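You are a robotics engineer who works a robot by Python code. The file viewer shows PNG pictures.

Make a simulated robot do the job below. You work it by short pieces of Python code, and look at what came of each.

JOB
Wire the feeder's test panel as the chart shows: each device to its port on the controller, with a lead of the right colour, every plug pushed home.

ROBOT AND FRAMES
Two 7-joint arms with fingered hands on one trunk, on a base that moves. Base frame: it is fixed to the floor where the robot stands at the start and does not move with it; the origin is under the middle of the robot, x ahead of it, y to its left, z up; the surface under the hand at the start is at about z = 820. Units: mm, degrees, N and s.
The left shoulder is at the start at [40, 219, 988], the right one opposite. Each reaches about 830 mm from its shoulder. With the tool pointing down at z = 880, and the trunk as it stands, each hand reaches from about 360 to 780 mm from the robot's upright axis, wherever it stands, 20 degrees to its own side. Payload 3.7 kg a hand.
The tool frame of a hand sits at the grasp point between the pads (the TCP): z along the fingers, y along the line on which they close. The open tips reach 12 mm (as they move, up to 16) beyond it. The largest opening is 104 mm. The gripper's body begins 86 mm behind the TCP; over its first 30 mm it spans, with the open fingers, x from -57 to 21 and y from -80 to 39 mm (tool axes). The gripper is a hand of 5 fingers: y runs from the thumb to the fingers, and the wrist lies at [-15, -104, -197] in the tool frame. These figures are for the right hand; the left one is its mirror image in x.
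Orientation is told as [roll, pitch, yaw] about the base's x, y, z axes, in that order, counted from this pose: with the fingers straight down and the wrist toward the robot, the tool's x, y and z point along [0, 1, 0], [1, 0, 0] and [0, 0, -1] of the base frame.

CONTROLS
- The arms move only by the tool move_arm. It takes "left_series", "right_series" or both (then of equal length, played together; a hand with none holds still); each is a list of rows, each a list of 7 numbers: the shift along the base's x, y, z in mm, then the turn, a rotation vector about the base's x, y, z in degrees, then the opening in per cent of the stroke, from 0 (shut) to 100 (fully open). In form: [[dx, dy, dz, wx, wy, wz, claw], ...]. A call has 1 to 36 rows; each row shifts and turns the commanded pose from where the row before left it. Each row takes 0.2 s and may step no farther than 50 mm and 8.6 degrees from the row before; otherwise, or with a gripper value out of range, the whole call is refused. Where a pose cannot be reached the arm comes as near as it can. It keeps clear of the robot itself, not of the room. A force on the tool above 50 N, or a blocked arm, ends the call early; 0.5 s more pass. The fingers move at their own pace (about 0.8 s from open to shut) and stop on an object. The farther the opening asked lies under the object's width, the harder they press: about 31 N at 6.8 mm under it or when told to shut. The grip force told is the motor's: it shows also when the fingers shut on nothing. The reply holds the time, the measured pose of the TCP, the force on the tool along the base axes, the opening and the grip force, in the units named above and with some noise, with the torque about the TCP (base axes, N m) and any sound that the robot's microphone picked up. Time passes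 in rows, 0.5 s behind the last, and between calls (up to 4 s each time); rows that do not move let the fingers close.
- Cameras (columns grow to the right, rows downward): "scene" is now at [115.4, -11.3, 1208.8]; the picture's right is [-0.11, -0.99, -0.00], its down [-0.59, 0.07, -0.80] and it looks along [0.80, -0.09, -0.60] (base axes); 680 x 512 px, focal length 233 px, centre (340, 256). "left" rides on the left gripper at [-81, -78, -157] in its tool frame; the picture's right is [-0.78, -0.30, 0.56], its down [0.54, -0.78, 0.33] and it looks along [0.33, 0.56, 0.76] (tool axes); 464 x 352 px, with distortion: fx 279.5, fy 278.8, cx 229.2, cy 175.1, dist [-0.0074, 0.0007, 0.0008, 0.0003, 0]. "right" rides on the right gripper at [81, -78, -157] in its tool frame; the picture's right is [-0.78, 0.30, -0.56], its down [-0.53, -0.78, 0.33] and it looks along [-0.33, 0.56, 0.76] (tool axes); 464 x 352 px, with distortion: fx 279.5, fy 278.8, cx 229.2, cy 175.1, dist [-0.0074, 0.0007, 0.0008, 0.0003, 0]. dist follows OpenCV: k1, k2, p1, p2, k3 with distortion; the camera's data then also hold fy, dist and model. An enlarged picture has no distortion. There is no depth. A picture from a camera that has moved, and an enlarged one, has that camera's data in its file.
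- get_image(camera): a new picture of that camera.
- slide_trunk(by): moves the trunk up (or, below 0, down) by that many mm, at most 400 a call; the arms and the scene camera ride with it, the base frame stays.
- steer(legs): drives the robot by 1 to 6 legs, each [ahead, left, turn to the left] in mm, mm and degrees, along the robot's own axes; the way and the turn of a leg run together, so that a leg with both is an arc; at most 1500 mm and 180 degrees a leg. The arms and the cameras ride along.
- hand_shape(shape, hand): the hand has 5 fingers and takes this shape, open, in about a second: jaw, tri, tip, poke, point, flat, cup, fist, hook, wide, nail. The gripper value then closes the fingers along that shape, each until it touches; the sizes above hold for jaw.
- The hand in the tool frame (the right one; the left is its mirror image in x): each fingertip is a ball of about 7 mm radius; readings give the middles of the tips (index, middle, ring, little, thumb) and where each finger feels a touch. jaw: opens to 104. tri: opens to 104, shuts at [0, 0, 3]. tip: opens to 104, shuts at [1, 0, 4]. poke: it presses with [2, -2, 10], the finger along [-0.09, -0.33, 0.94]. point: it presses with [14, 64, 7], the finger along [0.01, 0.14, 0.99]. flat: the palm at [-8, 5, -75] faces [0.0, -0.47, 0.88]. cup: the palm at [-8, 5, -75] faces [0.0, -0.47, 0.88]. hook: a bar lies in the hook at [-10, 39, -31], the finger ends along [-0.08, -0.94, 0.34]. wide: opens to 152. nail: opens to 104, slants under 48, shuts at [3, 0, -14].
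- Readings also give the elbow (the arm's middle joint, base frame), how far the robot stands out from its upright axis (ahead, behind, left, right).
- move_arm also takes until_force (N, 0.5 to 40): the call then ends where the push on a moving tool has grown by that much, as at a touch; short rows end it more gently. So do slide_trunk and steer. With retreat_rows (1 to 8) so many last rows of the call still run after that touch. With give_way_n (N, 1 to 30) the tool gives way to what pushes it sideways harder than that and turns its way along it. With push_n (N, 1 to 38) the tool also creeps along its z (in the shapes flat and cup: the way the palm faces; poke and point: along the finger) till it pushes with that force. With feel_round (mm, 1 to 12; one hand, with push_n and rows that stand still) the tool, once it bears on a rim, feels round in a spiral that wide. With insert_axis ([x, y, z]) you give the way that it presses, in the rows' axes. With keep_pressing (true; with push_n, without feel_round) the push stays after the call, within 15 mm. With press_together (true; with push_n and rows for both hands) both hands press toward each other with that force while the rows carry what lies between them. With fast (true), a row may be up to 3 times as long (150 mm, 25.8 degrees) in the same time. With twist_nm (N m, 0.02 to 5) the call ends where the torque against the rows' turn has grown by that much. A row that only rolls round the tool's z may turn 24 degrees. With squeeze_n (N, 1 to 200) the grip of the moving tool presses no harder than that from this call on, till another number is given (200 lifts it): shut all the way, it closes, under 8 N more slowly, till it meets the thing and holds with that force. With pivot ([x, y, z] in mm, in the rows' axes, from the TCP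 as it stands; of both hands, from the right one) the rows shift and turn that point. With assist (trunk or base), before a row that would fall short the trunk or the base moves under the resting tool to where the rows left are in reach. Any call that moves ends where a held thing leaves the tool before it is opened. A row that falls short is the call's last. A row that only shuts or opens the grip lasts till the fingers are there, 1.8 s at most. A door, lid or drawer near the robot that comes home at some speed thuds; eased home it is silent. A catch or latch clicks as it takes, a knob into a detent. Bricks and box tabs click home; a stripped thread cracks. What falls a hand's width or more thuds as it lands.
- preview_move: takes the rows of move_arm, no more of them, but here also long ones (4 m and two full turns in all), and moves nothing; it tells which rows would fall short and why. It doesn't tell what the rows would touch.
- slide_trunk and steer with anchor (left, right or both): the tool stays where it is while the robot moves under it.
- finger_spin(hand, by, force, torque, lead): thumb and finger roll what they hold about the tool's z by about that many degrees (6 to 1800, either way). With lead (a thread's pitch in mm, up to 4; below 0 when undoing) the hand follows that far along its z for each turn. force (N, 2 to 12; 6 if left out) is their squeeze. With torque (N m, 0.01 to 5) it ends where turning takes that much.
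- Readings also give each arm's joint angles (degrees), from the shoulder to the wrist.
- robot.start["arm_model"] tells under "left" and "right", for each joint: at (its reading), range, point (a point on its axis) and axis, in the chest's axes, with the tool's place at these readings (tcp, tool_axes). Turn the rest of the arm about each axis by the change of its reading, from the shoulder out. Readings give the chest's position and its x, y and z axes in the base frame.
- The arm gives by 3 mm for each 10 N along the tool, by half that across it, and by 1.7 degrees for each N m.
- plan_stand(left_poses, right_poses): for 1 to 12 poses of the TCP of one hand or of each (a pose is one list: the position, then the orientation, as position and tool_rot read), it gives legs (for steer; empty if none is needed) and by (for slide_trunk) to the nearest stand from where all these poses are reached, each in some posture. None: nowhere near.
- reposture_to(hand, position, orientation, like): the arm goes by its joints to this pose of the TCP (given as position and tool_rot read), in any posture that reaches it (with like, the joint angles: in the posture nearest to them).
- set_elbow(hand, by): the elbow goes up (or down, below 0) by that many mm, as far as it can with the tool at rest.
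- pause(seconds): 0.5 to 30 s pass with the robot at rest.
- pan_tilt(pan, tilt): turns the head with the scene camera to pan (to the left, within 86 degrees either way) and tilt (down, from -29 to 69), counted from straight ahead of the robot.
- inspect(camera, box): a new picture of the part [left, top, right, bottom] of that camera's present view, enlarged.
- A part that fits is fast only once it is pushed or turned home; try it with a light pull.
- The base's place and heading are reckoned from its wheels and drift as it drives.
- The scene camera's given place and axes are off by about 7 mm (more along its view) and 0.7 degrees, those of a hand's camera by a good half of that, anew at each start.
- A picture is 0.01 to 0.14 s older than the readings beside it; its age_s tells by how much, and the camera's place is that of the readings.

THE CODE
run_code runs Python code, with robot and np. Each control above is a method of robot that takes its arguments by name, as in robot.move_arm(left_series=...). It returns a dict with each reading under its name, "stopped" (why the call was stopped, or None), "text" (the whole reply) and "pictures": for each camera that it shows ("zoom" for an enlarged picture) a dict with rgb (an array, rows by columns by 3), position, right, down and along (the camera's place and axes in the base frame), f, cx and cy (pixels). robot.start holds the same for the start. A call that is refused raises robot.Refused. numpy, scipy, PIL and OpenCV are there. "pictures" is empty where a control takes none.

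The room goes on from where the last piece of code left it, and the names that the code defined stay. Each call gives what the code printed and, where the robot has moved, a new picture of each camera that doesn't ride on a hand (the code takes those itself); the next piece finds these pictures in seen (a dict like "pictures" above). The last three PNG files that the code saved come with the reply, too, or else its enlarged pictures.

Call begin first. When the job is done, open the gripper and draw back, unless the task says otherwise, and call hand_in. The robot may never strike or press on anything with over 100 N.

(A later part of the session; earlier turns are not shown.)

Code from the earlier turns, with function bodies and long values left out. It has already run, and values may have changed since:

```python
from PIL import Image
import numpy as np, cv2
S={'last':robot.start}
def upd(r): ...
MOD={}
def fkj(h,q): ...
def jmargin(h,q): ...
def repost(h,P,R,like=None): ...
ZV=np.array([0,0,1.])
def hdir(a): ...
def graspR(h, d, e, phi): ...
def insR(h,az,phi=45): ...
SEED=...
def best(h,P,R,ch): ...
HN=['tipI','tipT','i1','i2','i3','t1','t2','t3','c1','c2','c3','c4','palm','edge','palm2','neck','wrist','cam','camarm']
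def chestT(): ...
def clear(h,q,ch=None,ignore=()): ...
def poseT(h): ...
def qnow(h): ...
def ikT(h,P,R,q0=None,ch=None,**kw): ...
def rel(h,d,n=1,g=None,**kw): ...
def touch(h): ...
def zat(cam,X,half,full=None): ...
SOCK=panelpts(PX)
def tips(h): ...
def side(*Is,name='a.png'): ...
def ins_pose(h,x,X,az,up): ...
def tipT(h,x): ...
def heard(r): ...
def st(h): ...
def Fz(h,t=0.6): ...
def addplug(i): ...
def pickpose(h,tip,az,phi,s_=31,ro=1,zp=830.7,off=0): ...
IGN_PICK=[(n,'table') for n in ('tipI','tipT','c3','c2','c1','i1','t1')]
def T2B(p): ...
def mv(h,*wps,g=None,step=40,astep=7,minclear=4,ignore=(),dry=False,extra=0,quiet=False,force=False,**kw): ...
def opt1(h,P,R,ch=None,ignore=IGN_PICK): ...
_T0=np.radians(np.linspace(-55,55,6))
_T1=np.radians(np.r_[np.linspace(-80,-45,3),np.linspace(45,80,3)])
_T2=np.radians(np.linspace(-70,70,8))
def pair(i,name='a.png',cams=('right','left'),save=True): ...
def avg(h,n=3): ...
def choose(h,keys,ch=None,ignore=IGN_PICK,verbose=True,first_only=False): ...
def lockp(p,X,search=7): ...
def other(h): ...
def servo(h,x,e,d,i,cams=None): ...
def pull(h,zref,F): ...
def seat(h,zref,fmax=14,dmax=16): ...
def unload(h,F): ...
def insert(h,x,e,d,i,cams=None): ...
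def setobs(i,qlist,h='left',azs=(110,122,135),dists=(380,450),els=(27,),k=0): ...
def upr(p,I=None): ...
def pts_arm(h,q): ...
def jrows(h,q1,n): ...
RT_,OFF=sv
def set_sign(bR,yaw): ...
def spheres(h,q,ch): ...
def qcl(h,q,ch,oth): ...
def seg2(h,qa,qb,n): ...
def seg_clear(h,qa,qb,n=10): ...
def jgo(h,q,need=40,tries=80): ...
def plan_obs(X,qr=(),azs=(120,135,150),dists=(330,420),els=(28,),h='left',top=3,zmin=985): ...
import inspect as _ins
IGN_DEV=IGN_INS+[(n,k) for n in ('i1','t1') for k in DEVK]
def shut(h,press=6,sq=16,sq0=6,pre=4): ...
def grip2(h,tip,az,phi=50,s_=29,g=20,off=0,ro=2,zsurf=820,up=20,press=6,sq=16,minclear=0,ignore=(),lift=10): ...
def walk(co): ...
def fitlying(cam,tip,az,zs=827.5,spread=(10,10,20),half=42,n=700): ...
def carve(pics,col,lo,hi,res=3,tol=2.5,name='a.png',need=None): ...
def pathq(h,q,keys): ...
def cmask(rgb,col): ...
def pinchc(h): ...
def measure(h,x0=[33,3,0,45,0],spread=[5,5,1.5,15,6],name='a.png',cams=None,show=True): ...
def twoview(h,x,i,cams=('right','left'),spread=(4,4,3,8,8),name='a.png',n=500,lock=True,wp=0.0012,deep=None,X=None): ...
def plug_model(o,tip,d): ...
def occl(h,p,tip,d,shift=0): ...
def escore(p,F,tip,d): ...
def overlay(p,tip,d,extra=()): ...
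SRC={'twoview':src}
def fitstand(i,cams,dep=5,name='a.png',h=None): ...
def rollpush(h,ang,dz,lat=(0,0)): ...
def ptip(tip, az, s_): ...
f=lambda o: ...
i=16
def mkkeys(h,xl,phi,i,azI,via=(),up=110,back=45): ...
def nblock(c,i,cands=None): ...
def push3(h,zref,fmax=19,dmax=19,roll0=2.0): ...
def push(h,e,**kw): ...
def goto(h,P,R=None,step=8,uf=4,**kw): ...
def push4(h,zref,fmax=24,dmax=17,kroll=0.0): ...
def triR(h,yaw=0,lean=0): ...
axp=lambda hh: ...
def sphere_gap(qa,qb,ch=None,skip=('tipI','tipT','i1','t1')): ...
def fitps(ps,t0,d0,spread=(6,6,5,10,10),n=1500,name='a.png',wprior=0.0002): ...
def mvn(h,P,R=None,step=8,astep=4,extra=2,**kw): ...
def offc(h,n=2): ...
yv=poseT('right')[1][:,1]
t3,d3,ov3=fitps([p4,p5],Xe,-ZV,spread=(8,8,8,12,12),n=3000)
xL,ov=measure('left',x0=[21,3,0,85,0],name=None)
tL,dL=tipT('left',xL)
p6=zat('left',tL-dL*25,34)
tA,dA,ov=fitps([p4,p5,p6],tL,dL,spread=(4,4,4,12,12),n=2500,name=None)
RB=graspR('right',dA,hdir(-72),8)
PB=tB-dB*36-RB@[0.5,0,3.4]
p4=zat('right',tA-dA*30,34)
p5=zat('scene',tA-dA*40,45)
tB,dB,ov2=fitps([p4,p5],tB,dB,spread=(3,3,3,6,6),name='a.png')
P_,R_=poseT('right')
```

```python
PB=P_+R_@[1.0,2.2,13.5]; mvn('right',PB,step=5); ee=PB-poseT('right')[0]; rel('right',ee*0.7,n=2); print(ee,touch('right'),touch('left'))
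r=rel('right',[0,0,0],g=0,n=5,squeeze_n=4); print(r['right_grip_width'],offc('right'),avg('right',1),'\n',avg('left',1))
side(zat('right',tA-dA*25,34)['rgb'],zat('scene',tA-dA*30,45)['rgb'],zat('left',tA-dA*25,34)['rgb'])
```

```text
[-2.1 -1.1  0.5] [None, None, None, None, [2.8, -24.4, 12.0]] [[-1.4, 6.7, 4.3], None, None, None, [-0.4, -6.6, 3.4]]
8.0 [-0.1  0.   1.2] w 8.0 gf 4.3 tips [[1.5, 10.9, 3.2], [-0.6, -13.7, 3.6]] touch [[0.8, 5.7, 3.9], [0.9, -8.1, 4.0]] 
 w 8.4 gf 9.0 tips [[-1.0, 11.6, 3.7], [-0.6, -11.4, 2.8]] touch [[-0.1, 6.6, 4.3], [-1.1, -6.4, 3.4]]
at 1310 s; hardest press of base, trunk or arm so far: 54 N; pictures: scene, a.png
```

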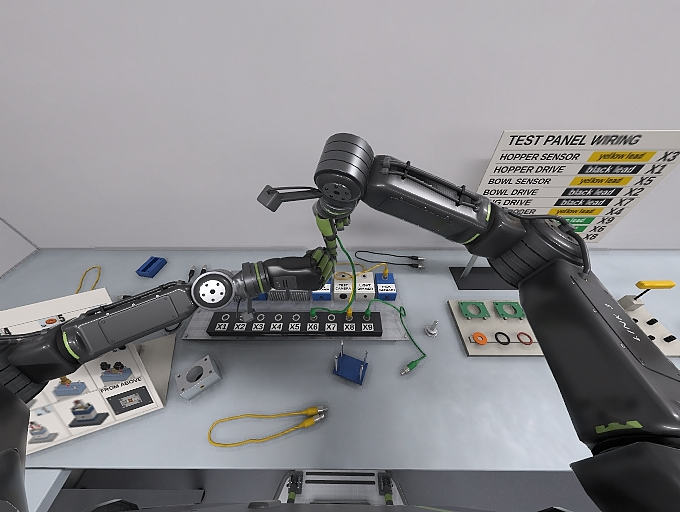

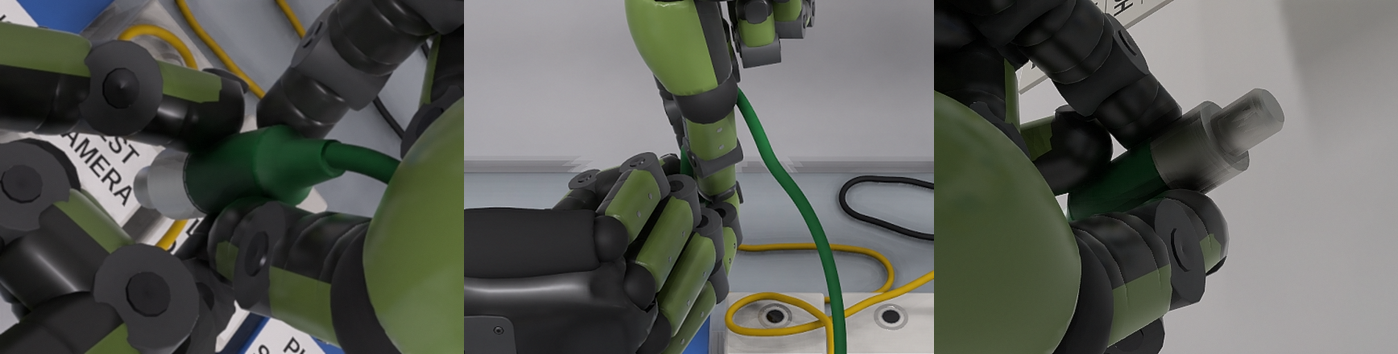

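```python
r=rel('right',[0,0,0],g=0,n=3,squeeze_n=10); print(avg('right',1))
rel('left',[0,0,0],g=24); Pl,Rl=poseT('left'); rel('left',-Rl[:,2]*45-ZV*10,n=5); print(avg('right',1))
h='right'; x,ov=measure(h,x0=[40,0,0,8,0],spread=[6,3,1.5,12,8],cams=['right','left'])
```

```text
w 6.5 gf 10.1 tips [[1.5, 10.9, 4.5], [0.0, -12.6, 4.7]] touch [[2.4, 5.5, 3.9], [-0.3, -8.5, 4.5]]
w 6.5 gf 10.4 tips [[1.5, 10.9, 4.5], [0.0, -12.6, 4.7]] touch [[1.9, 6.6, 3.9], [0.4, -7.0, 3.6]]
inhand [41.4 -1.9 -0.3 11.5 -0.5] 0.92 w 6.5 gf 10.4
at 1320 s; hardest press of base, trunk or arm so far: 54 N; pictures: scene, a.png
```

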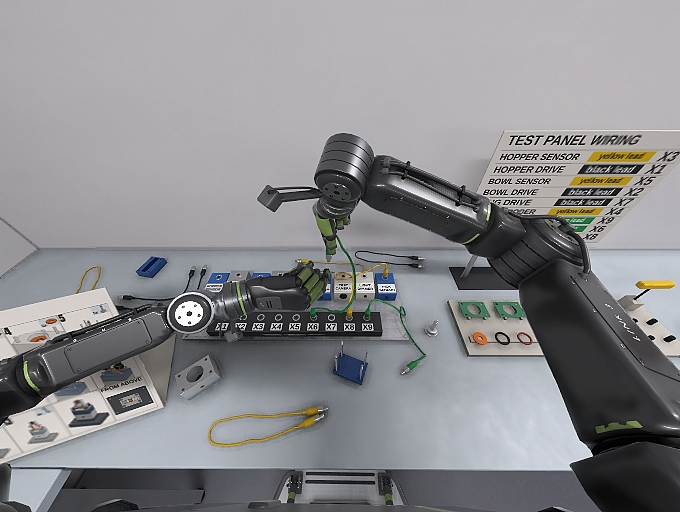

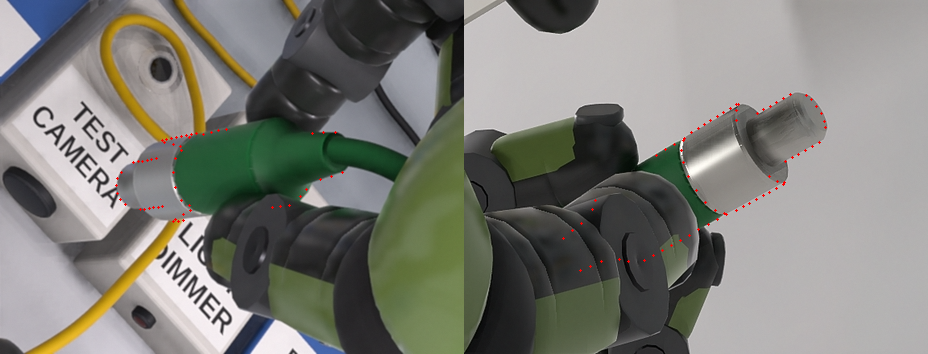

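```python
azI=-72; Pi,Ri=ins_pose(h,x,SOCK[i],azI,15)
Pl,Rl=poseT('left'); rel('left',-Rl[:,2]*50+[0,20,-10],n=3)
mvn(h,np.array([800,-40,1090.]),Ri,step=25); 
qi=ikT(h,Pi,Ri)[0]; setobs(i,[qi,qnow(h)],azs=(115,125,135),dists=(380,440),els=(24,))
mv(h,(Pi+[12,0,90],Ri),step=25,quiet=True); mv(h,(Pi+[12,0,0],Ri),(Pi,Ri),step=12,extra=2,ignore=IGN_DEV,until_force=5)
SHIFT={}; x,e,d,o=twoview(h,x,i,cams=('right','left','scene'))
```

```text
173 (135, 440, 24, 0, 25) [706.1 177.7 947.7] [  5  56 -30 115  41  -9  37] ((56.9, 'fore', 'sign'), 149) 999
left T [706.2 177.2 947.5] F [ 0.  -0.2 -0.7] w 23.3 gf 0.0 q [  4  55 -28 116  44 -10  34] clr (58.4, 'fore', 'sign') []
sim err 0.2 jm 39 dj 3 (45.1, 'tipT', 'plug17') [ 69  24 -79  85  37 -70  44]
right T [835.8 -61.4 928.4] F [ 0.5 -0.5 -0.6] w 6.5 gf 10.2 q [ 70  24 -80  85  37 -70  44] clr (46.9, 'tipT', 'plug17') []
[('right', 0.24, [0.0, 0.0, 0.0]), ('left', 0.5, [-1.4, -1.6, 0.4]), ('scene', 0.44, [-0.2, 0.2, -0.2])] 
  tip-sock [ 1.1 -3.3 16.3] tilt [ 0.9 -2.2] sc 0.39 x [39.9 -1.6 -1.1  9.1 -0.2]
at 1334 s; hardest press of base, trunk or arm so far: 54 N; pictures: scene, a.png
```

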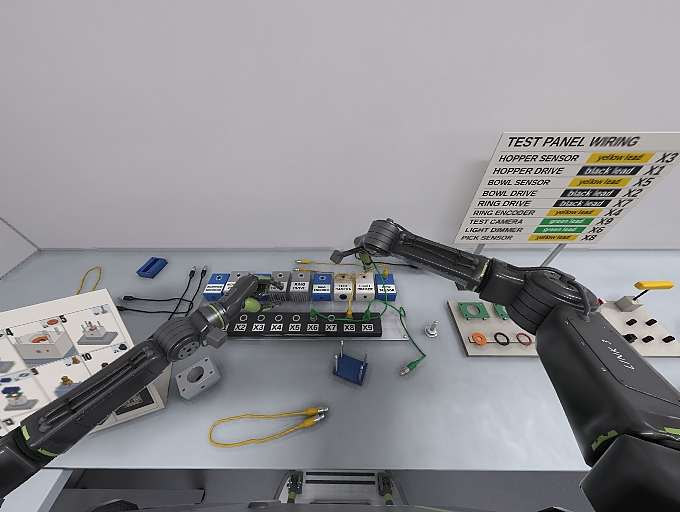

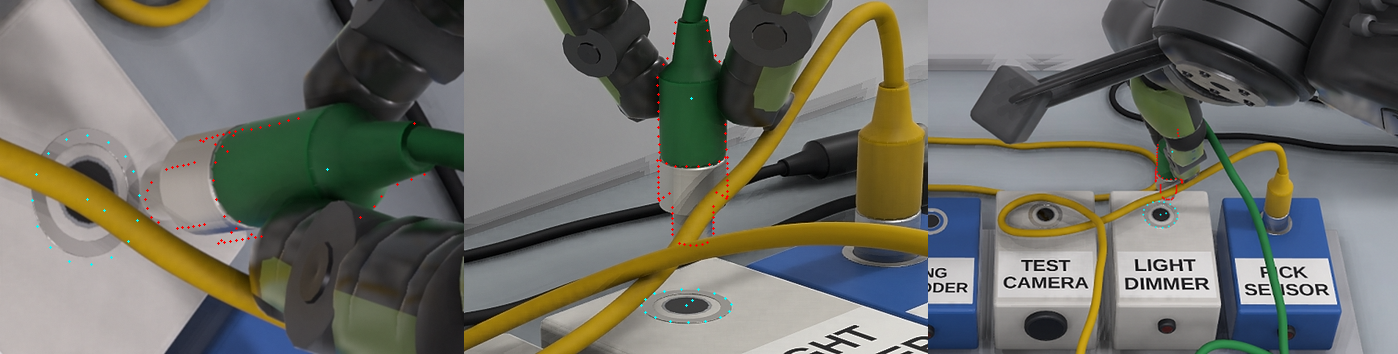

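```python
nblock('right',i); cams=('right','left','scene')
x,e,d,o=twoview(h,x,i,cams=cams,spread=(2.5,2.5,2.5,4,4),name=None)
x,e,d=servo(h,x,e,d,i,cams)
```

```text
lock right on 15 0.33 [-0.6 -1.4 -0.3]
[('right', 0.24, [-0.6, -1.4, -0.3]), ('left', 0.51, [-1.4, -1.6, 0.4]), ('scene', 0.45, [-0.2, 0.2, -0.2])] 
  tip-sock [ 2.6 -4.6 16.2] tilt [ 3.3 -3.6] sc 0.44 x [39.7 -2.3 -0.4  7.1  1.6]
[('right', 0.19, [-0.6, -1.4, -0.3]), ('left', 0.23, [-1.4, -1.6, 0.4]), ('scene', 0.26, [-0.1, 0.1, -0.1])] 
  tip-sock [-3.8  3.5  4.4] tilt [-6.7  6.2] sc 0.38 x [40.7 -2.   1.5 15.1 -2.8]
[('right', 0.16, [-0.6, -1.4, -0.3]), ('left', 0.25, [-1.4, -1.6, 0.4]), ('scene', 0.24, [-0.1, 0.1, -0.1])] 
  tip-sock [ 2.6 -2.6  4. ] tilt [ 3.4 -3.2] sc 0.38 x [38.5 -3.2  0.5  7.9  1.3]
[('right', 0.21, [-0.6, -1.4, -0.3]), ('left', 0.17, [-1.4, -1.6, 0.4]), ('scene', 0.2, [-0.1, 0.1, -0.1])] 
  tip-sock [-2.3  2.3  0.8] tilt [-3.7  2.2] sc 0.36 x [41.  -1.8  1.2 12.5 -2.6]
[('right', 0.16, [-0.6, -1.4, -0.3]), ('left', 0.21, [-1.4, -1.6, 0.4]), ('scene', 0.22, [-0.1, 0.1, -0.1])] 
  tip-sock [ 2.4 -2.1  3.9] tilt [ 4.  -3.9] sc 0.36 x [39.8 -3.4 -0.9  6.4  1.4]
at 1338 s; hardest press of base, trunk or arm so far: 54 N; pictures: scene, a.png
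```

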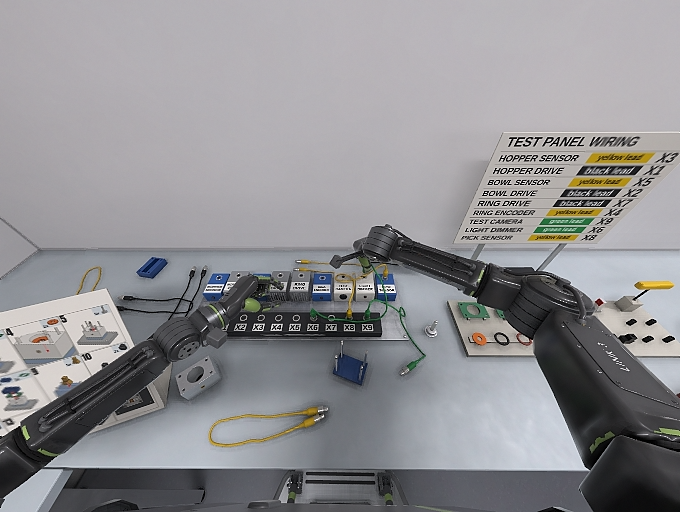

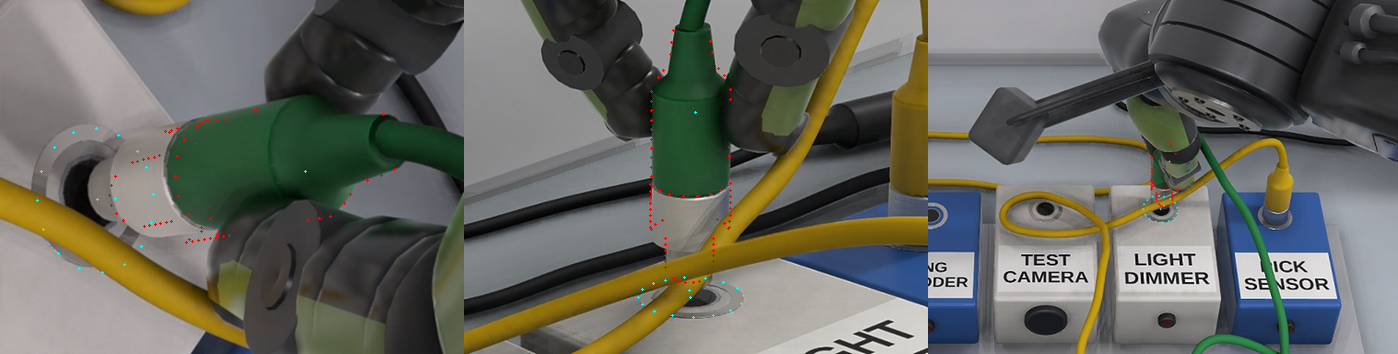

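```python
print(_T0,_T1,_T2)
src=_ins.getsource(plug_model).replace("(10,7.4,1 if front else -1,_T1)","(10,7.4,1,_T1)").replace("(22,7.4,1,_T2)]","(22,7.4,1,_T2),(43.3,7.1,1,_T2[::2])]").replace("(0,3.7,-1 if front else 1,_T0)","(0,3.9,-1 if front else 1,_T0)"); exec(src); SRC['plug_model']=src
src=_ins.getsource(occl).replace("    p['w']=","""    vw=(tip-o)/np.linalg.norm(tip-o); ca=d@vw
    if ca>0.3:
        hid=10-6.0*ca/np.sqrt(1-ca*ca); m=np.where((_S2<10)&(_S2>hid))[0]; w[m]=0; w[m+len(_S2)]=0
    if ca>0.5: w[2*len(_S2):len(E)]*=1.6
    p['w']="""); exec(src); SRC['occl']=src
src=SRC['twoview'].replace("deep=None,X=None","deep=None,X=None,kp=1").replace("+0.0002*y[0]**2","+kp*0.0002*y[0]**2").replace("+0.00003*np.sum","+kp*0.00003*np.sum"); exec(src); SRC['twoview']=src
xg=np.array([41.2,-1.9,0.3,12,-1.2])
x,e,d,o=twoview(h,xg,i,cams=cams,spread=(2.5,2.5,2.5,4,4),kp=3)
```

```text
[-1.  -0.6 -0.2  0.2  0.6  1. ] [-1.4 -1.1 -0.8  0.8  1.1  1.4] [-1.2 -0.9 -0.5 -0.2  0.2  0.5  0.9  1.2]
[('right', 0.16, [-0.6, -1.4, -0.3]), ('left', 0.22, [-1.4, -1.6, 0.4]), ('scene', 0.22, [-0.1, 0.1, -0.1])] 
  tip-sock [ 1.4 -0.7  3.1] tilt [ 2.  -1.5] sc 0.42 x [40.6 -3.1 -0.6  9.3  0.3]
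at 1338 s; hardest press of base, trunk or arm so far: 54 N; pictures: a.png
```

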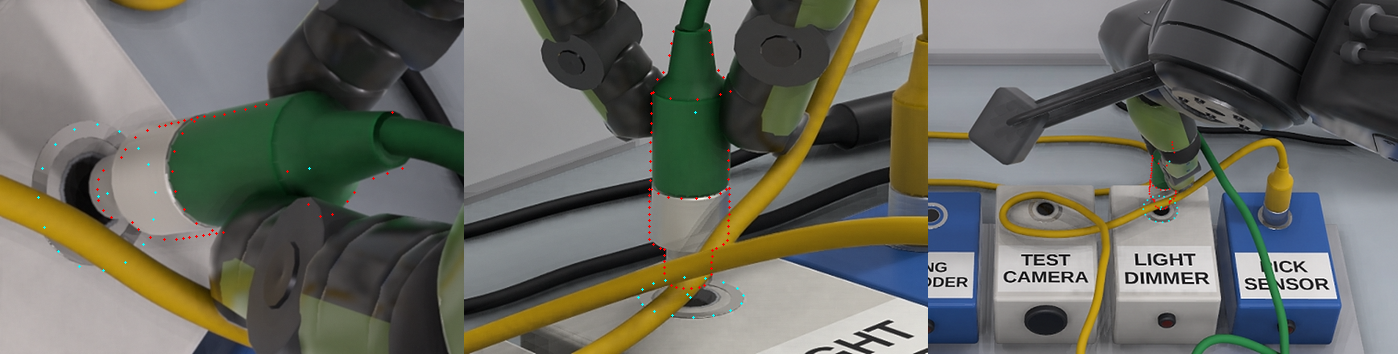

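```python
def push5(h,zref,fmax=26,dmax=15,sq=18):
    snap=False; r=rel(h,[0,0,0],g=0,n=2,squeeze_n=sq); F=RT_.T@np.array(r[h+'_wrist_force']); w0=r[h+'_grip_width']; Fl=F[:2]*0
    for k in range(16):
        if F[2]>fmax or zref-poseT(h)[0][2]>dmax: break
        Fl=0.5*Fl+0.5*F[:2]; lat=np.clip(Fl*0.3,-0.5,0.5)*(np.abs(Fl)>0.7)
        r=rollpush(h,0,1.6,lat); F=RT_.T@np.array(r[h+'_wrist_force']); snap=any('snap' in s_ for s_ in heard(r)); ti,tt=tips(h); t=touch(h)
        print('  push %.1f'%(zref-poseT(h)[0][2]),'F',F,heard(r),'w',r[h+'_grip_width'],r[h+'_gripper_force'],'x %.1f %.1f'%(ti[0],tt[0]),'tx',[None if not t or t[j] is None else t[j][0] for j in (0,4)], '' if not r['stopped'] else r['stopped'][25:70])
        if snap or r['stopped'] or r[h+'_grip_width']<0.8: break
    return snap
def enter(h,e,k=0.7):
    zref=poseT(h)[0][2]-e[2]
    rel(h,[-e[0]*k,-e[1]*k,0],n=1)
    r=rel(h,[0,0,-(e[2]+8)],n=8,until_force=3); dep=zref-poseT(h)[0][2]; print('  enter depth %.1f'%dep,heard(r),'w',r[h+'_grip_width'],Fz(h,.5)); return zref,dep
zref,dep=enter(h,e,0.5)
snap=push5(h,zref) if dep>2 else False
ims=pair(i,cams=cams)
```

```text
enter depth 4.5 [] w 6.5 [0.3 1.1 0.1]
  push 5.0 F [-1.3  0.1  2.9] [] w 6.5 17.6 x 1.3 -0.7 tx [1.1, -1.5] 
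  push 4.3 F [-0.5  0.   4.4] [] w 6.5 18.2 x 1.3 -0.7 tx [1.0, -1.0] 
  push 6.5 F [-0.2  0.5  4.2] [] w 6.5 17.8 x 1.3 -0.7 tx [1.5, -1.3] 
  push 6.8 F [-0.8 -0.6  4.1] [] w 6.5 17.2 x 1.3 -0.7 tx [1.7, -1.2] 
  push 7.3 F [-0.   0.3  7.9] [] w 6.5 18.4 x 1.3 -1.5 tx [1.3, -0.7] 
  push 7.9 F [ 0.2 -0.8  9.6] [] w 6.5 18.0 x 1.3 -1.5 tx [1.3, -1.4] 
  push 7.5 F [-0.5 -0.3 10.8] [] w 6.5 18.0 x 1.3 -1.5 tx [1.0, -1.9] 
  push 10.7 F [-0.   0.2  8.9] ['heard: snap'] w 6.5 18.4 x 1.3 -1.5 tx [-0.1, -2.1]
at 1348 s; hardest press of base, trunk or arm so far: 54 N; pictures: scene, a.png
```

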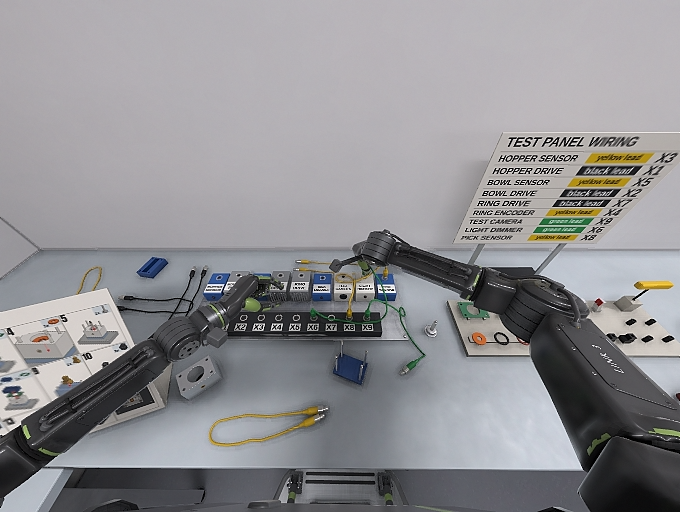

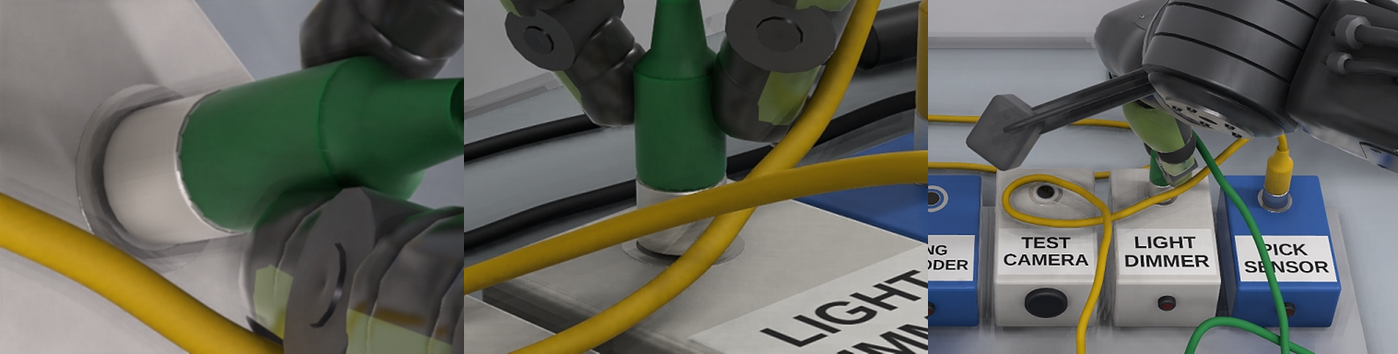

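```python
def finish(h,i,zref,cams,g=26,up=70,side_=(0,0)):
    pull(h,zref,Fz(h,0.5)); F=seat(h,zref,fmax=14,dmax=16); unload(h,F)
    rel(h,[0,0,0],g=g); r=rel(h,[side_[0],side_[1],up],n=max(3,int(up/12))); addplug(i); st(h)
    return fitstand(i,cams,dep=10)[0]
finish(h,i,zref,cams,up=85)
```

```text
pull depth 9.1 F [-0.6  0.9 -2.9] []
  seat depth 13.3 F [ 0.6 -0.6 14.3] w 6.5
right T [833.5 -59.4 983.3] F [-0.3  0.2  0.1] w 28.8 gf 0.0 q [ 72  24 -75  89  40 -76  42] clr (53.2, 'tipT', 'plug16') []
standing [ 0.2 -0.2 10.2  0.1  0.5] 0.46
at 1362 s; hardest press of base, trunk or arm so far: 54 N; pictures: scene, a.png
```

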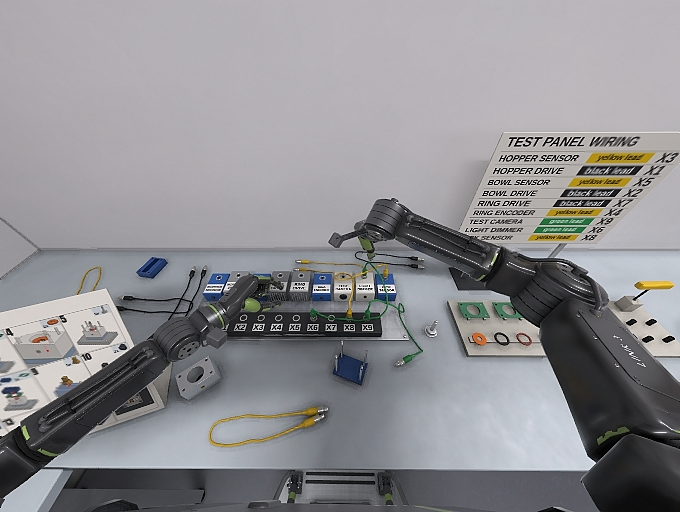

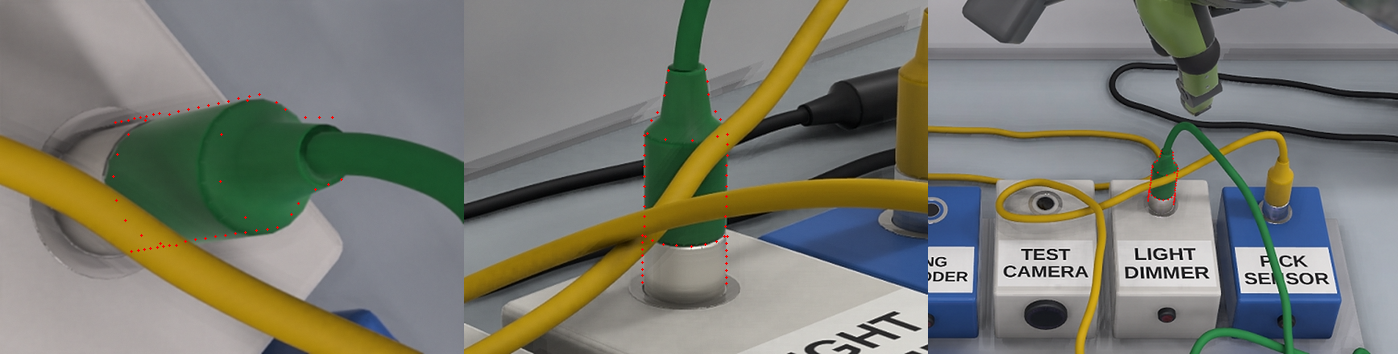

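```python
rel('right',[-10,0,70],n=4); mv('right',(np.array([700,-190,1100.]),None))
Pl,Rl=poseT('left'); mv('left',(Pl+[-40,40,110],None))
z=zat('scene',[[540,-230,820],[860,150,900],[860,-150,1000]],10); Image.fromarray(z['rgb']).resize((1190,896),Image.LANCZOS).save('a.png')
```

```text
sim err 0.0 jm 19 dj 8 (131.9, 'tipI', 'plug16') [ 78  55 -62 125  59 -90  42]
right T [ 703.7 -189.7 1100.7] F [ 0.3 -0.4 -0.5] w 28.8 gf 0.0 q [ 79  54 -62 125  59 -90  42] clr (143.2, 'c3', 'chart') []
sim err 0.1 jm 12 dj 10 (65.4, 'fore', 'sign') [-13  73  -2 132  51 -13  47]
left T [ 668.1  218.2 1056.7] F [ 0.4 -0.9  0.3] w 23.3 gf 0.1 q [-14  74  -1 131  51 -12  47] clr (97.4, 'fore', 'sign') []
at 1366 s; hardest press of base, trunk or arm so far: 54 N; pictures: scene, a.png
```

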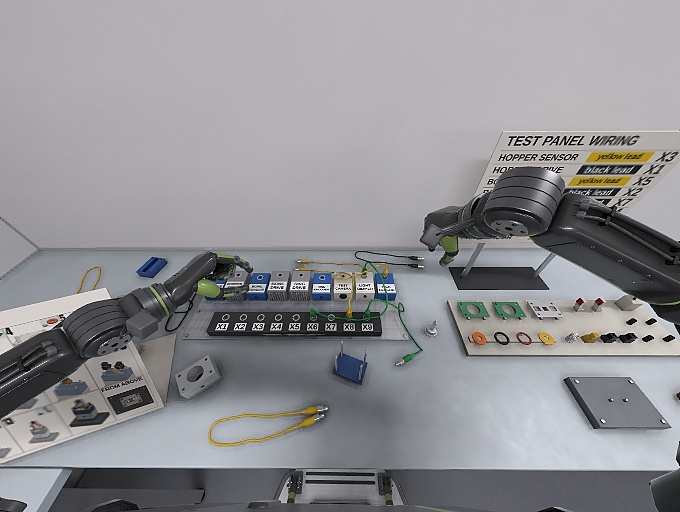

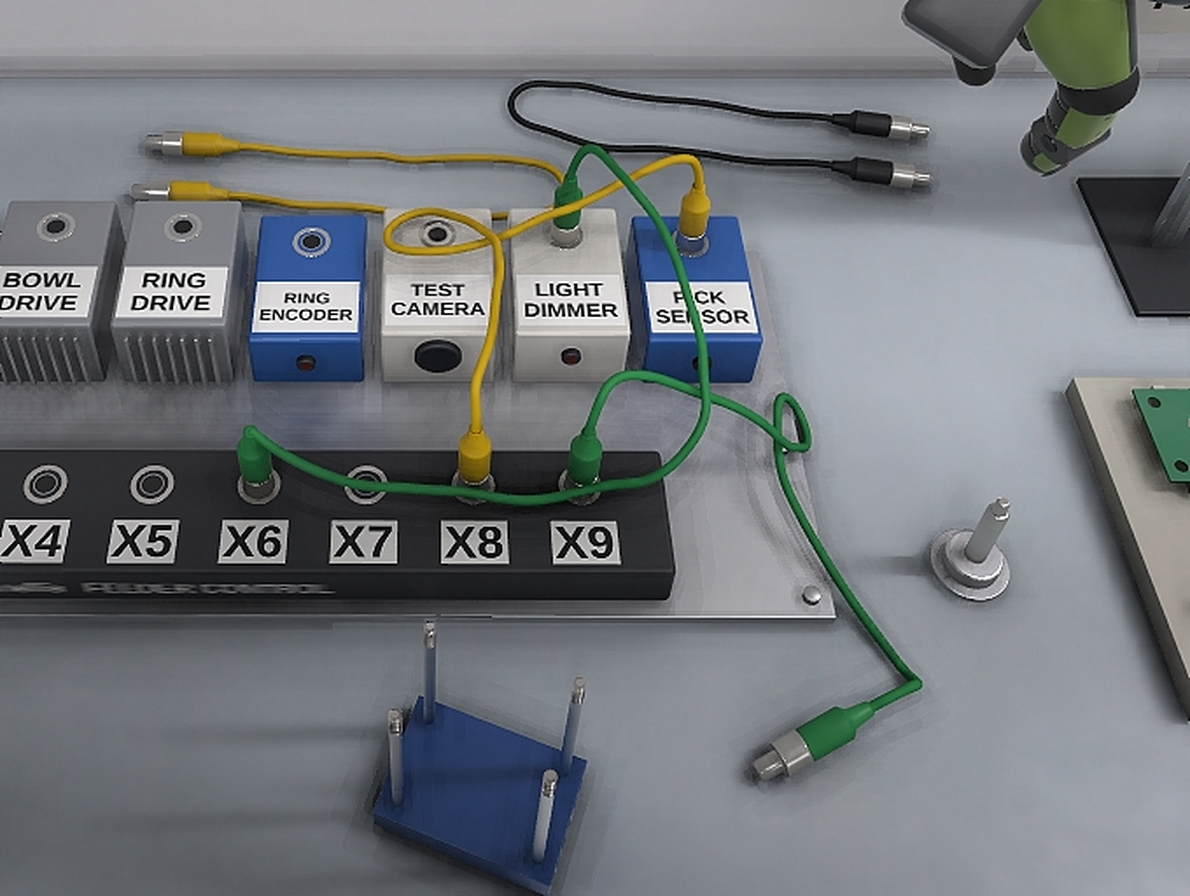

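```python
def pick_pose2(h,xl,sg,ph,s_=26,zs=820,ro=2):
    azf=xl[2] if sg>0 else xl[2]+180; pin=np.array(xl[:2])-hdir(xl[2])[:2]*s_
    return pickpose(h,pin+hdir(azf)[:2]*27,azf,ph,s_=27,ro=ro,zp=zs+10.7)
def qscore(h,q,ch=None,ignore=IGN_PICK):
    return min(jmargin(h,q),30)+min(abs(q[5]),25)*0.6+min(clear(h,q,ch,ignore=ignore)[0],25)+(8 if q[5]<0 else 0)+0.5*min(clear(h,q,ch,ignore=HN)[0],70)
def pick_opts(xl,hands=('left','right'),phis=(55,70,85,100),ch=None,top=6,s_=26):
    out=[]
    for h in hands:
        for sg in (1,-1):
            for ph in phis:
                o=best(h,*pick_pose2(h,xl,sg,ph,s_),ch or chestT())
                if o:
                    q=max((k[1] for k in o),key=lambda q:qscore(h,q,ch)); out.append((qscore(h,q,ch),h,sg,ph,q))
    out.sort(key=lambda t:-t[0])
    for o in out[:top]: print(round(o[0]),o[1:4],np.round(o[4]).astype(int),round(jmargin(o[1],o[4])),clear(o[1],o[4],ch,ignore=IGN_PICK))
    return out
def presR(h,a,phi): return graspR(h,-ZV,hdir(a)*np.sign(np.sin(np.radians(phi))),phi)
def pres_opts(hA,phi,Xs,ch=None,top=4,azs=None,bs=None,sA=26,sB=38):
    hB=other(hA); ch=ch or chestT(); out=[]; sgn=1 if hA=='right' else -1
    for X in Xs:
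        X=np.array(X,float); As=[]; Bs=[]
        for a in (azs or [sgn*k for k in (-15,0,15,30,45,60,75,90)]):
            R=presR(hA,a,phi); P=X+ZV*sA-R@[0,0,3.4]; o=best(hA,P,R,ch)
            if o: q=max((k[1] for k in o),key=lambda q:qscore(hA,q,ch,())); As.append((qscore(hA,q,ch,()),a,P,R,q))
        for b in (bs or [-sgn*k for k in (-20,0,20,40,60,80,100)]):
            e=b+(-90 if hB=='right' else 90); R=graspR(hB,-ZV,hdir(e),8); P=X+ZV*sB-R@[0,0,3.4]; o=best(hB,P,R,ch)
            if o: q=max((k[1] for k in o),key=lambda q:qscore(hB,q,ch,())); Bs.append((qscore(hB,q,ch,()),b,P,R,q))
        for A in As:
            for B in Bs:
                off=np.degrees(np.arccos(min(1,abs(A[3][:,1]@B[3][:,1])))); g_=sphere_gap(*((A[4],B[4]) if hA=='left' else (B[4],A[4])),ch)
                out.append((A[0]+B[0]+2*min(g_[0],25)+0.8*min(off,65),X,A,B,round(off),g_))
    out.sort(key=lambda t:-t[0])
    for o in out[:top]: print(round(o[0]),o[1],'a',o[2][1],np.round(o[2][4]).astype(int),'b',o[3][1],np.round(o[3][4]).astype(int),'off',o[4],o[5])
    return out
xG,o3=fitlying('scene',[567,-118],115); side(o3,name='b.png')
po=pick_opts(xG,top=8)
for hA,phi_ in (('right',70),('right',-110),('left',-110),('left',80)):
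    print(hA,phi_); pres_opts(hA,phi_,[(700,0,1040)],top=2)
```

```text
lying [ 576.8 -128.2  117.6] 0.84
102 ('right', -1, 85) [  76   26 -108   94   96  -96 -137] 19 (25.2, 'tipT', 'plate')
102 ('right', -1, 100) [  71   33 -100   91   99  -96 -152] 19 (25.3, 'tipT', 'plate')
100 ('right', 1, 70) [ 27  65 -62 119  55 -36  32] 25 (17.4, 'edge', 'spindle')
100 ('right', 1, 85) [ 23  60 -58 127  32 -53  41] 17 (24.6, 'tipI', 'plate')
97 ('left', 1, 100) [ 58  -7 -82  63  92 -75 -93] 16 (24.8, 'tipT', 'plate')
96 ('right', 1, 100) [ 25  53 -64 131  14 -70  43] 13 (24.6, 'tipI', 'plate')
86 ('left', 1, 85) [ 64 -20 -90  40 103 -84 -94] 3 (25.0, 'tipT', 'plate')
81 ('right', 1, 55) [ 16  62 -47 110  88 -35   4] 34 (-7.2, 'edge', 'spindle')
right 70
274 [ 700.    0. 1040.] a 45 [  38   39  -37  112  102  -54 -120] b -60 [ 83  26 -73 108  69 -73  18] off 15 (18, 'i2', 'c4')
266 [ 700.    0. 1040.] a 60 [  39   28  -28   99  109  -77 -132] b -40 [ 89  23 -79 111  61 -79  45] off 10 (16, 't2', 'c3')
right -110
316 [ 700.    0. 1040.] a 90 [  5  15 -17 106 111 -29  16] b -80 [ 80  26 -68 102  83 -71 -10] off 80 (28, 'tipI', 'c1')
316 [ 700.    0. 1040.] a 90 [  5  15 -17 106 111 -29  16] b -100 [ 87  26 -76  93 103 -68 -38] off 80 (32, 'tipI', 'c1')
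left -110
320 [ 700.    0. 1040.] a -90 [  40   41  -74  105 -107  -26 -101] b 80 [ 79  32 -66 104  85 -72 -13] off 80 (28, 'c1', 'tipI')
320 [ 700.    0. 1040.] a -90 [  40   41  -74  105 -107  -26 -101] b 100 [ 86  32 -76  96 105 -69 -41] off 80 (32, 'c1', 'tipI')
left 80
286 [ 700.    0. 1040.] a -45 [  30   30  -31  112   97  -52 -129] b 60 [ 76  30 -63 111  68 -79  13] off 15 (25, 't2', 'i1')
282 [ 700.    0. 1040.] a 15 [ 50  21 -80 129 -21 -80 -14] b -20 [ 115    9 -107  102   79  -92  108] off 55 (17, 'c3', 'c4')
at 1366 s; hardest press of base, trunk or arm so far: 54 N; pictures: b.png
```

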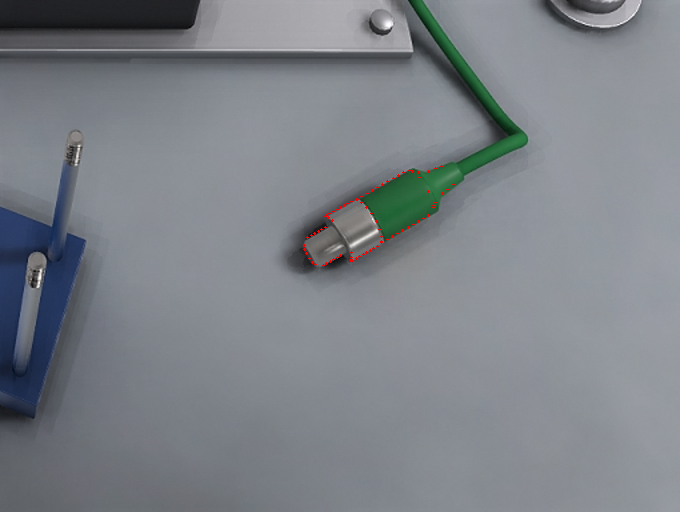

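```python
i=15
for hA,sg,ph in (('right',-1,85),('left',1,100),('right',1,90)):
    phi_=ph if sg>0 else ph-180
    print(hA,sg,ph); o=pres_opts(hA,phi_,[(700,-20,1040),(660,-40,1020)],top=2)[0]
    P,R=pick_pose2(hA,xG,sg,ph); keys=[(P+ZV*110,R),(P,R),(P+ZV*120,R),(o[2][2],o[2][3])]
    choose(hA,keys)
for hh,bs in (('left',(-80,-60,-40,-20,0)),('right',(80,60,40,20,0))):
    for b in bs:
        R=graspR(hh,-ZV,hdir(b+(-90 if hh=='right' else 90)),8); print(hh,b,opt1(hh,SOCK[i]+ZV*30,R,ignore=IGN_DEV))
```

```text
right -1 85
326 [ 700.  -20. 1040.] a 90 [ 12  33 -25 113  96 -22  37] b -100 [ 87  23 -77  91 102 -67 -37] off 80 (27, 'tipI', 'c1')
325 [ 660.  -40. 1020.] a 90 [  0  32 -17 117 101 -26  28] b -100 [ 80  21 -72 100  92 -69 -27] off 80 (27, 'tipI', 'c1')
left 1 100
312 [ 700.  -20. 1040.] a -45 [  81   42 -114  106 -128  -37  104] b 100 [ 86  35 -75  97 106 -70 -42] off 55 (22, 'c3', 'i1')
310 [ 660.  -40. 1020.] a -45 [  73   41 -110  111 -125  -31   93] b 100 [ 70  37 -59 108  96 -78 -37] off 55 (22, 'c3', 'i1')
choose 67 [ 66  -6 -74  74 -86  84  99] -> [ 24  27 -35 106 -61  42  12] jm,j6,cl,dj (16, 38, 52, 23)
choose 65 [ 83  -4 -97  74 -61  66  93] -> [ 31  34 -47 106 -47  34   2] jm,j6,cl,dj (15, 23, 54, 26)
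right 1 90
293 [ 700.  -20. 1040.] a -15 [ 27  28 -63 133 -35 -61 -28] b 20 [ 114    0 -106   93   81  -93  108] off 55 (26, 'tipT', 't2')
293 [ 700.  -20. 1040.] a 30 [  15   36  -26  121   94  -33 -136] b -100 [ 87  23 -77  91 102 -67 -37] off 40 (21, 'i2', 'c4')
left -80 [(37, [72, 14, -82, 57, 94, -51, -48], (20.1, 'i1', 'plug16'))]
left -60 [(40, [71, 17, -82, 68, 71, -48, -11], (21.5, 'i2', 'plug16'))]
left -40 [(38, [67, 15, -77, 74, 48, -56, 19], (27.5, 'i2', 'plug16'))]
left -20 [(34, [65, 11, -76, 74, 34, -68, 42], (38.5, 'i2', 'plug16'))]
left 0 [(28, [66, 5, -77, 69, 27, -80, 61], (49.2, 'i1', 'plug16'))]
right 80 [(39, [72, 16, -82, 59, 95, -51, -49], (23.5, 't1', 'plug16'))]
right 60 [(42, [71, 19, -82, 70, 72, -47, -12], (28.7, 't1', 'plug16'))]
right 40 [(41, [66, 18, -77, 75, 48, -56, 19], (37.0, 't1', 'plug16'))]
right 20 [(36, [65, 13, -75, 76, 34, -68, 42], (39.5, 'c3', 'plug16'))]
right 0 [(31, [65, 8, -76, 71, 28, -80, 61], (31.2, 'c3', 'plug16'))]
at 1366 s; hardest press of base, trunk or arm so far: 54 N; pictures: none, as the robot has not moved
```

```python
def allq(h,P,R,ch=None,extra=()):
    out=[]
    for q0 in list(extra)+list(SEED[h]):
        q,e=ikT(h,P,R,q0,ch,center=0.3)
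        if e<1 and not any(np.abs(q-k).max()<8 for k in out): out.append(q)
    return out
def pres_opts(hA,phi,Xs,ch=None,top=3,azs=None,bs=None,sA=26,sB=38,qfrom=None,qto=None):
    hB=other(hA); ch=ch or chestT(); out=[]; sgn=1 if hA=='right' else -1
    for X in Xs:
        X=np.array(X,float); As=[]; Bs=[]
        for a in (azs or [sgn*k for k in (-15,0,15,30,45,60,75,90,105)]):
            R=presR(hA,a,phi); P=X+ZV*sA-R@[0,0,3.4]; o=allq(hA,P,R,ch,[] if qfrom is None else [qfrom])
            f=lambda q:qscore(hA,q,ch,())-(0 if qfrom is None else 0.12*np.abs(q-qfrom).max())
            if o: q=max(o,key=f); As.append((f(q),a,P,R,q))
        for b in (bs or [-sgn*k for k in (0,20,40,60,80,100,120)]):
            e=b+(-90 if hB=='right' else 90); R=graspR(hB,-ZV,hdir(e),8); P=X+ZV*sB-R@[0,0,3.4]; o=allq(hB,P,R,ch)
            if o: q=max(o,key=lambda q:qscore(hB,q,ch,())); Bs.append((qscore(hB,q,ch,()),b,P,R,q))
        for A in As:
            for B in Bs:
                off=np.degrees(np.arccos(min(1,abs(A[3][:,1]@B[3][:,1])))); g_=sphere_gap(*((A[4],B[4]) if hA=='left' else (B[4],A[4])),ch)
                out.append((A[0]+B[0]+2*min(g_[0],22)+0.8*min(off,65),X,A,B,round(off),g_))
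    out.sort(key=lambda t:-t[0])
    for o in out[:top]: print(round(o[0]),o[1],'a',o[2][1],np.round(o[2][4]).astype(int),'b',o[3][1],np.round(o[3][4]).astype(int),'off',o[4],o[5])
    return out
def hover2(h,xl,sg,ph,s_=26,up=65,g=44,spread=(7,7,12),zs=820,name='a.png'):
    P,R=pick_pose2(h,xl,sg,ph,s_,zs=zs); fw=R[:,0]*[1,1,0]*(1 if h=='right' else -1); fw/=np.linalg.norm(fw)
    mv(h,(P+ZV*up-fw*12-R[:,1]*[1,1,0]*16,R),g=g,extra=2,quiet=True)
    x,ov=fitlying(h,xl[:2],xl[2],zs=zs+7.5,spread=spread,half=40)
    if name: side(ov,name=name)
    return x,ov
def grip3(h,xl,sg,ph,s_=26,sq=10,**kw):
    azf=xl[2] if sg>0 else xl[2]+180; pin=np.array(xl[:2])-hdir(xl[2])[:2]*s_
    return grip2(h,pin+hdir(azf)[:2]*27,azf,phi=ph,s_=27,g=kw.pop('g',19),ro=2,press=kw.pop('press',7),sq=sq,**kw)
def x0_of(sg,ph,s_=26):
    p=ph if sg>0 else ph-180; return np.array([s_+3.4*np.cos(np.radians(p)),3.4*np.sin(np.radians(p)),0,p,0])
hA,sg,ph='left',1,100; hB='right'
P,R=pick_pose2(hA,xG,sg,ph); q=choose(hA,[(P+ZV*130,R),(P,R)])
PO=pres_opts(hA,ph,[(700,-20,1040),(660,0,1030)],qfrom=q)
PARKR=np.array([120,75,-85,105,105,-75,35.]); print(seg2('right',PARKR,PARKR,1))
jgo('right',PARKR); jgo(hA,q)
xl,ov=hover2(hA,xG,sg,ph)
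```

```text
choose 88 [ 80  -4 -90  75 113 -71 -83] -> [ 68  -7 -97  63 108 -65 -95] jm,j6,cl,dj (16, 65, 80, 5)
choose 87 [  89   -5 -101   75  126  -64  -88] -> [  74   -8 -108   63  121  -58  -98] jm,j6,cl,dj (15, 58, 80, 5)
286 [ 660.    0. 1030.] a -45 [ 45  49 -73 113  -1  25 -38] b 100 [ 77  33 -65 106  96 -74 -33] off 55 (22, 'c3', 'i1')
284 [ 700.  -20. 1040.] a -45 [  81   42 -114  106 -128  -37  104] b 100 [ 78  32 -64  97  99 -76 -41] off 55 (22, 'c3', 'i1')
283 [ 660.    0. 1030.] a 15 [ 36  22 -86 126 -56 -72 -17] b 0 [ 111   16 -102  117   70  -89   99] off 75 (22, 'c1', 'tipT')
[118.1 999. ]
right T [ 686.8 -276.2 1263.2] F [ 0.1 -0.2  0.7] w 28.8 gf 0.1 q [114  75 -78 106 103 -76  36] clr (121.2, 'i2', 'chart') []
via [ 56   7 -47  94 102 -51 -40] [62.2 54.4]
left T [ 636.1 -166.9 1170.3] F [-0.4 -0.   0.2] w 23.3 gf 0.1 q [ 73  18 -69  96 127 -33 -50] clr (107.7, 'fore', 'sign') []
Traceback (most recent call last):
  File "code248", line 40, in <module>
    jgo('right',PARKR); jgo(hA,q)
                        ~~~^^^^^^
  File "code139", line 43, in jgo
    print('via',np.round(v).astype(int),w); ex(v)
                                            ~~^^^
  File "code139", line 26, in ex
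    if r.get('stopped') or np.abs(qnow(h)-q).max()>14: st(h); raise RuntimeError('reposture ended off: %s'%r.get('stopped'))
                                                              ^^^^^^^^^^^^^^^^^^^^^^^^^^^^^^^^^^^^^^^^^^^^^^^^^^^^^^^^^^^^^^
RuntimeError: reposture ended off: None
at 1373 s; hardest press of base, trunk or arm so far: 54 N; pictures: scene
```

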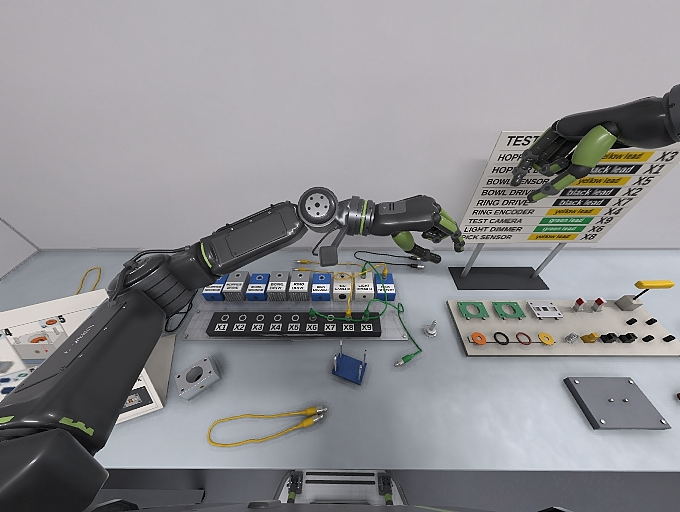

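```python
def tcpq(h,q,ch=None):
    c,C=ch or chestT(); P,R,_,_=fkj(h,q); return c+C@P,C@R
def jgo(h,q,need=40,tries=80,anchor=None,reach=330,depth=0,zmin=None):
    q=np.array(q,float); q0=qnow(h); ch=chestT()
    def ex(q):
        P,R,_,_=fkj(h,q); r=repost(h,T2B(ch[0]+ch[1]@P),RT_@ch[1]@R,q)
        if r.get('stopped'): st(h); raise RuntimeError('reposture stopped: %s'%r.get('stopped'))
        return np.abs(qnow(h)-q).max()
    def seg(a,b,n):
        w=seg2(h,a,b,n)
        if anchor is not None or zmin is not None:
            Ps=np.array([tcpq(h,a+(b-a)*t,ch)[0] for t in np.linspace(0,1,n)]); ex_=0
            if anchor is not None: ex_=max(ex_,np.linalg.norm(Ps-anchor,axis=1).max()-reach)
            if zmin is not None: ex_=max(ex_,zmin-Ps[:,2].min())
            if ex_>0: w=np.array([min(w[0],20-ex_),w[1]])
        return w
    e0=seg2(h,q0,q0,1); e1=seg2(h,q,q,1)
    if e1[0]<28: raise RuntimeError('goal too near: %s %s'%(clear(h,q),e1))
    need=max(22,min(need,e0[0]-4,e1[0]-4)); soft=min(0,e0[1]-5,e1[1]-5)
    if e0[0]<24: raise RuntimeError('start too near: %s %s'%(clear(h,q0),e0))
    nn=lambda a,b:int(np.abs(a-b).max()/4)+4
    w=seg(q0,q,nn(q0,q))
    if w[0]<need or w[1]<soft:
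        rng=np.random.default_rng(1+depth); cand=[]; lo,hi=MOD[h]['rng'].T
        for k in range(tries*(3 if anchor is not None else 1)):
            v=np.clip(q0+(q-q0)*rng.uniform(.3,.7)+rng.normal(size=7)*[20,15,25,12,10,10,10]*rng.uniform(0.4,1.2)+[10,0,-10,0,0,0,0],lo+8,hi-8)
            w=np.minimum(seg(q0,v,8),seg(v,q,8)); cand.append((min(w[0]-need,25)+min(w[1]-soft,10)-0.1*(np.abs(v-q0).max()+np.abs(v-q).max()),v))
        cand.sort(key=lambda t:-t[0])
        for _,v in cand[:6]:
            w=np.minimum(seg(q0,v,nn(q0,v)),seg(v,q,nn(v,q)))
            if w[0]>=need and w[1]>=soft-10: break
        else: raise RuntimeError('no clear way (need %.0f) %s'%(need,w))
        print('via',np.round(v).astype(int),w)
        if ex(v)>10:
            if depth>=2: raise RuntimeError('posture keeps differing')
            return jgo(h,q,need,tries,anchor,reach,depth+1,zmin)
    dv=ex(q); st(h)
    if dv>14: print('  (posture differs by %d)'%dv)
jgo(hA,q)
xl,ov=hover2(hA,xG,sg,ph)
```

```text
left T [ 588.  -151.9  964.2] F [-0.3 -0.3  0.3] w 23.2 gf 0.0 q [ 79  -3 -88  76 111 -73 -82] clr (99.9, 'tipT', 'post3') []
lying [ 576.7 -128.8  112.9] 0.69
at 1376 s; hardest press of base, trunk or arm so far: 54 N; pictures: scene, a.png
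```

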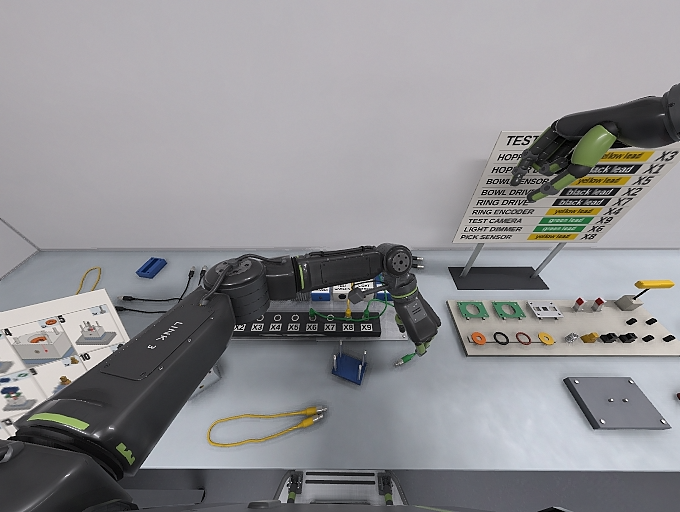

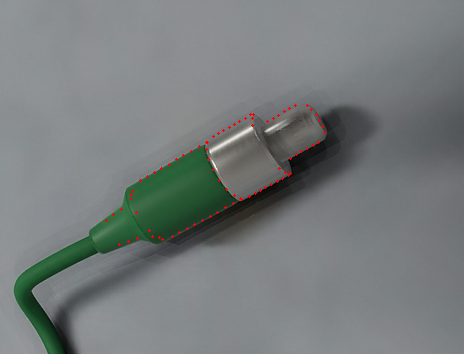

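```python
xl[2]=115
w=grip3(hA,xl,sg,ph,s_=26,sq=12); print(offc(hA))
Pa,Ra=poseT(hA); mv(hA,(Pa+[30,0,90],Ra),(np.array([650,-140,1010.]),Ra),step=25,extra=1)
xA,ov=measure(hA,x0=x0_of(sg,ph),name=None)
side(ov[0],zat('scene',[[600,-200,820],[860,100,900],[700,-150,1030]],10)['rgb'])
```

```text
down err [-1.6  0.8 -0.5] [[-2.5, 17.6, 11.3], None, None, None, None] True F [ 0.2 -0.4  0.3]
  shut w 9.0 8.5 F [-1.6 -0.3  6.8] z 833.4 [[-1.7, 8.6, 6.3], None, None, None, [-1.0, -7.3, 3.2]]
  lifted w 7.5 gf 5.6 tips [[-1.0, 11.1, 4.3], [0.1, -12.9, 3.1]] touch [[-0.8, 6.9, 4.4], [0.2, -7.6, 5.3]]
[-0.5  0.   1.1]
sim err 0.0 jm 16 dj 2 (31.1, 'tipI', 'table') [ 83  -7 -83  59 116 -85 -94]
left T [ 649.5 -140.  1010.5] F [ 0.1 -0.6 -0.4] w 7.5 gf 6.0 q [ 85  -6 -84  61 118 -84 -94] clr (118.1, 'tipT', 'plug8') []
inhand [28.3  2.   1.2 95.   1.4] 0.36 w 7.5 gf 6.0
at 1389 s; hardest press of base, trunk or arm so far: 54 N; pictures: scene, a.png
```

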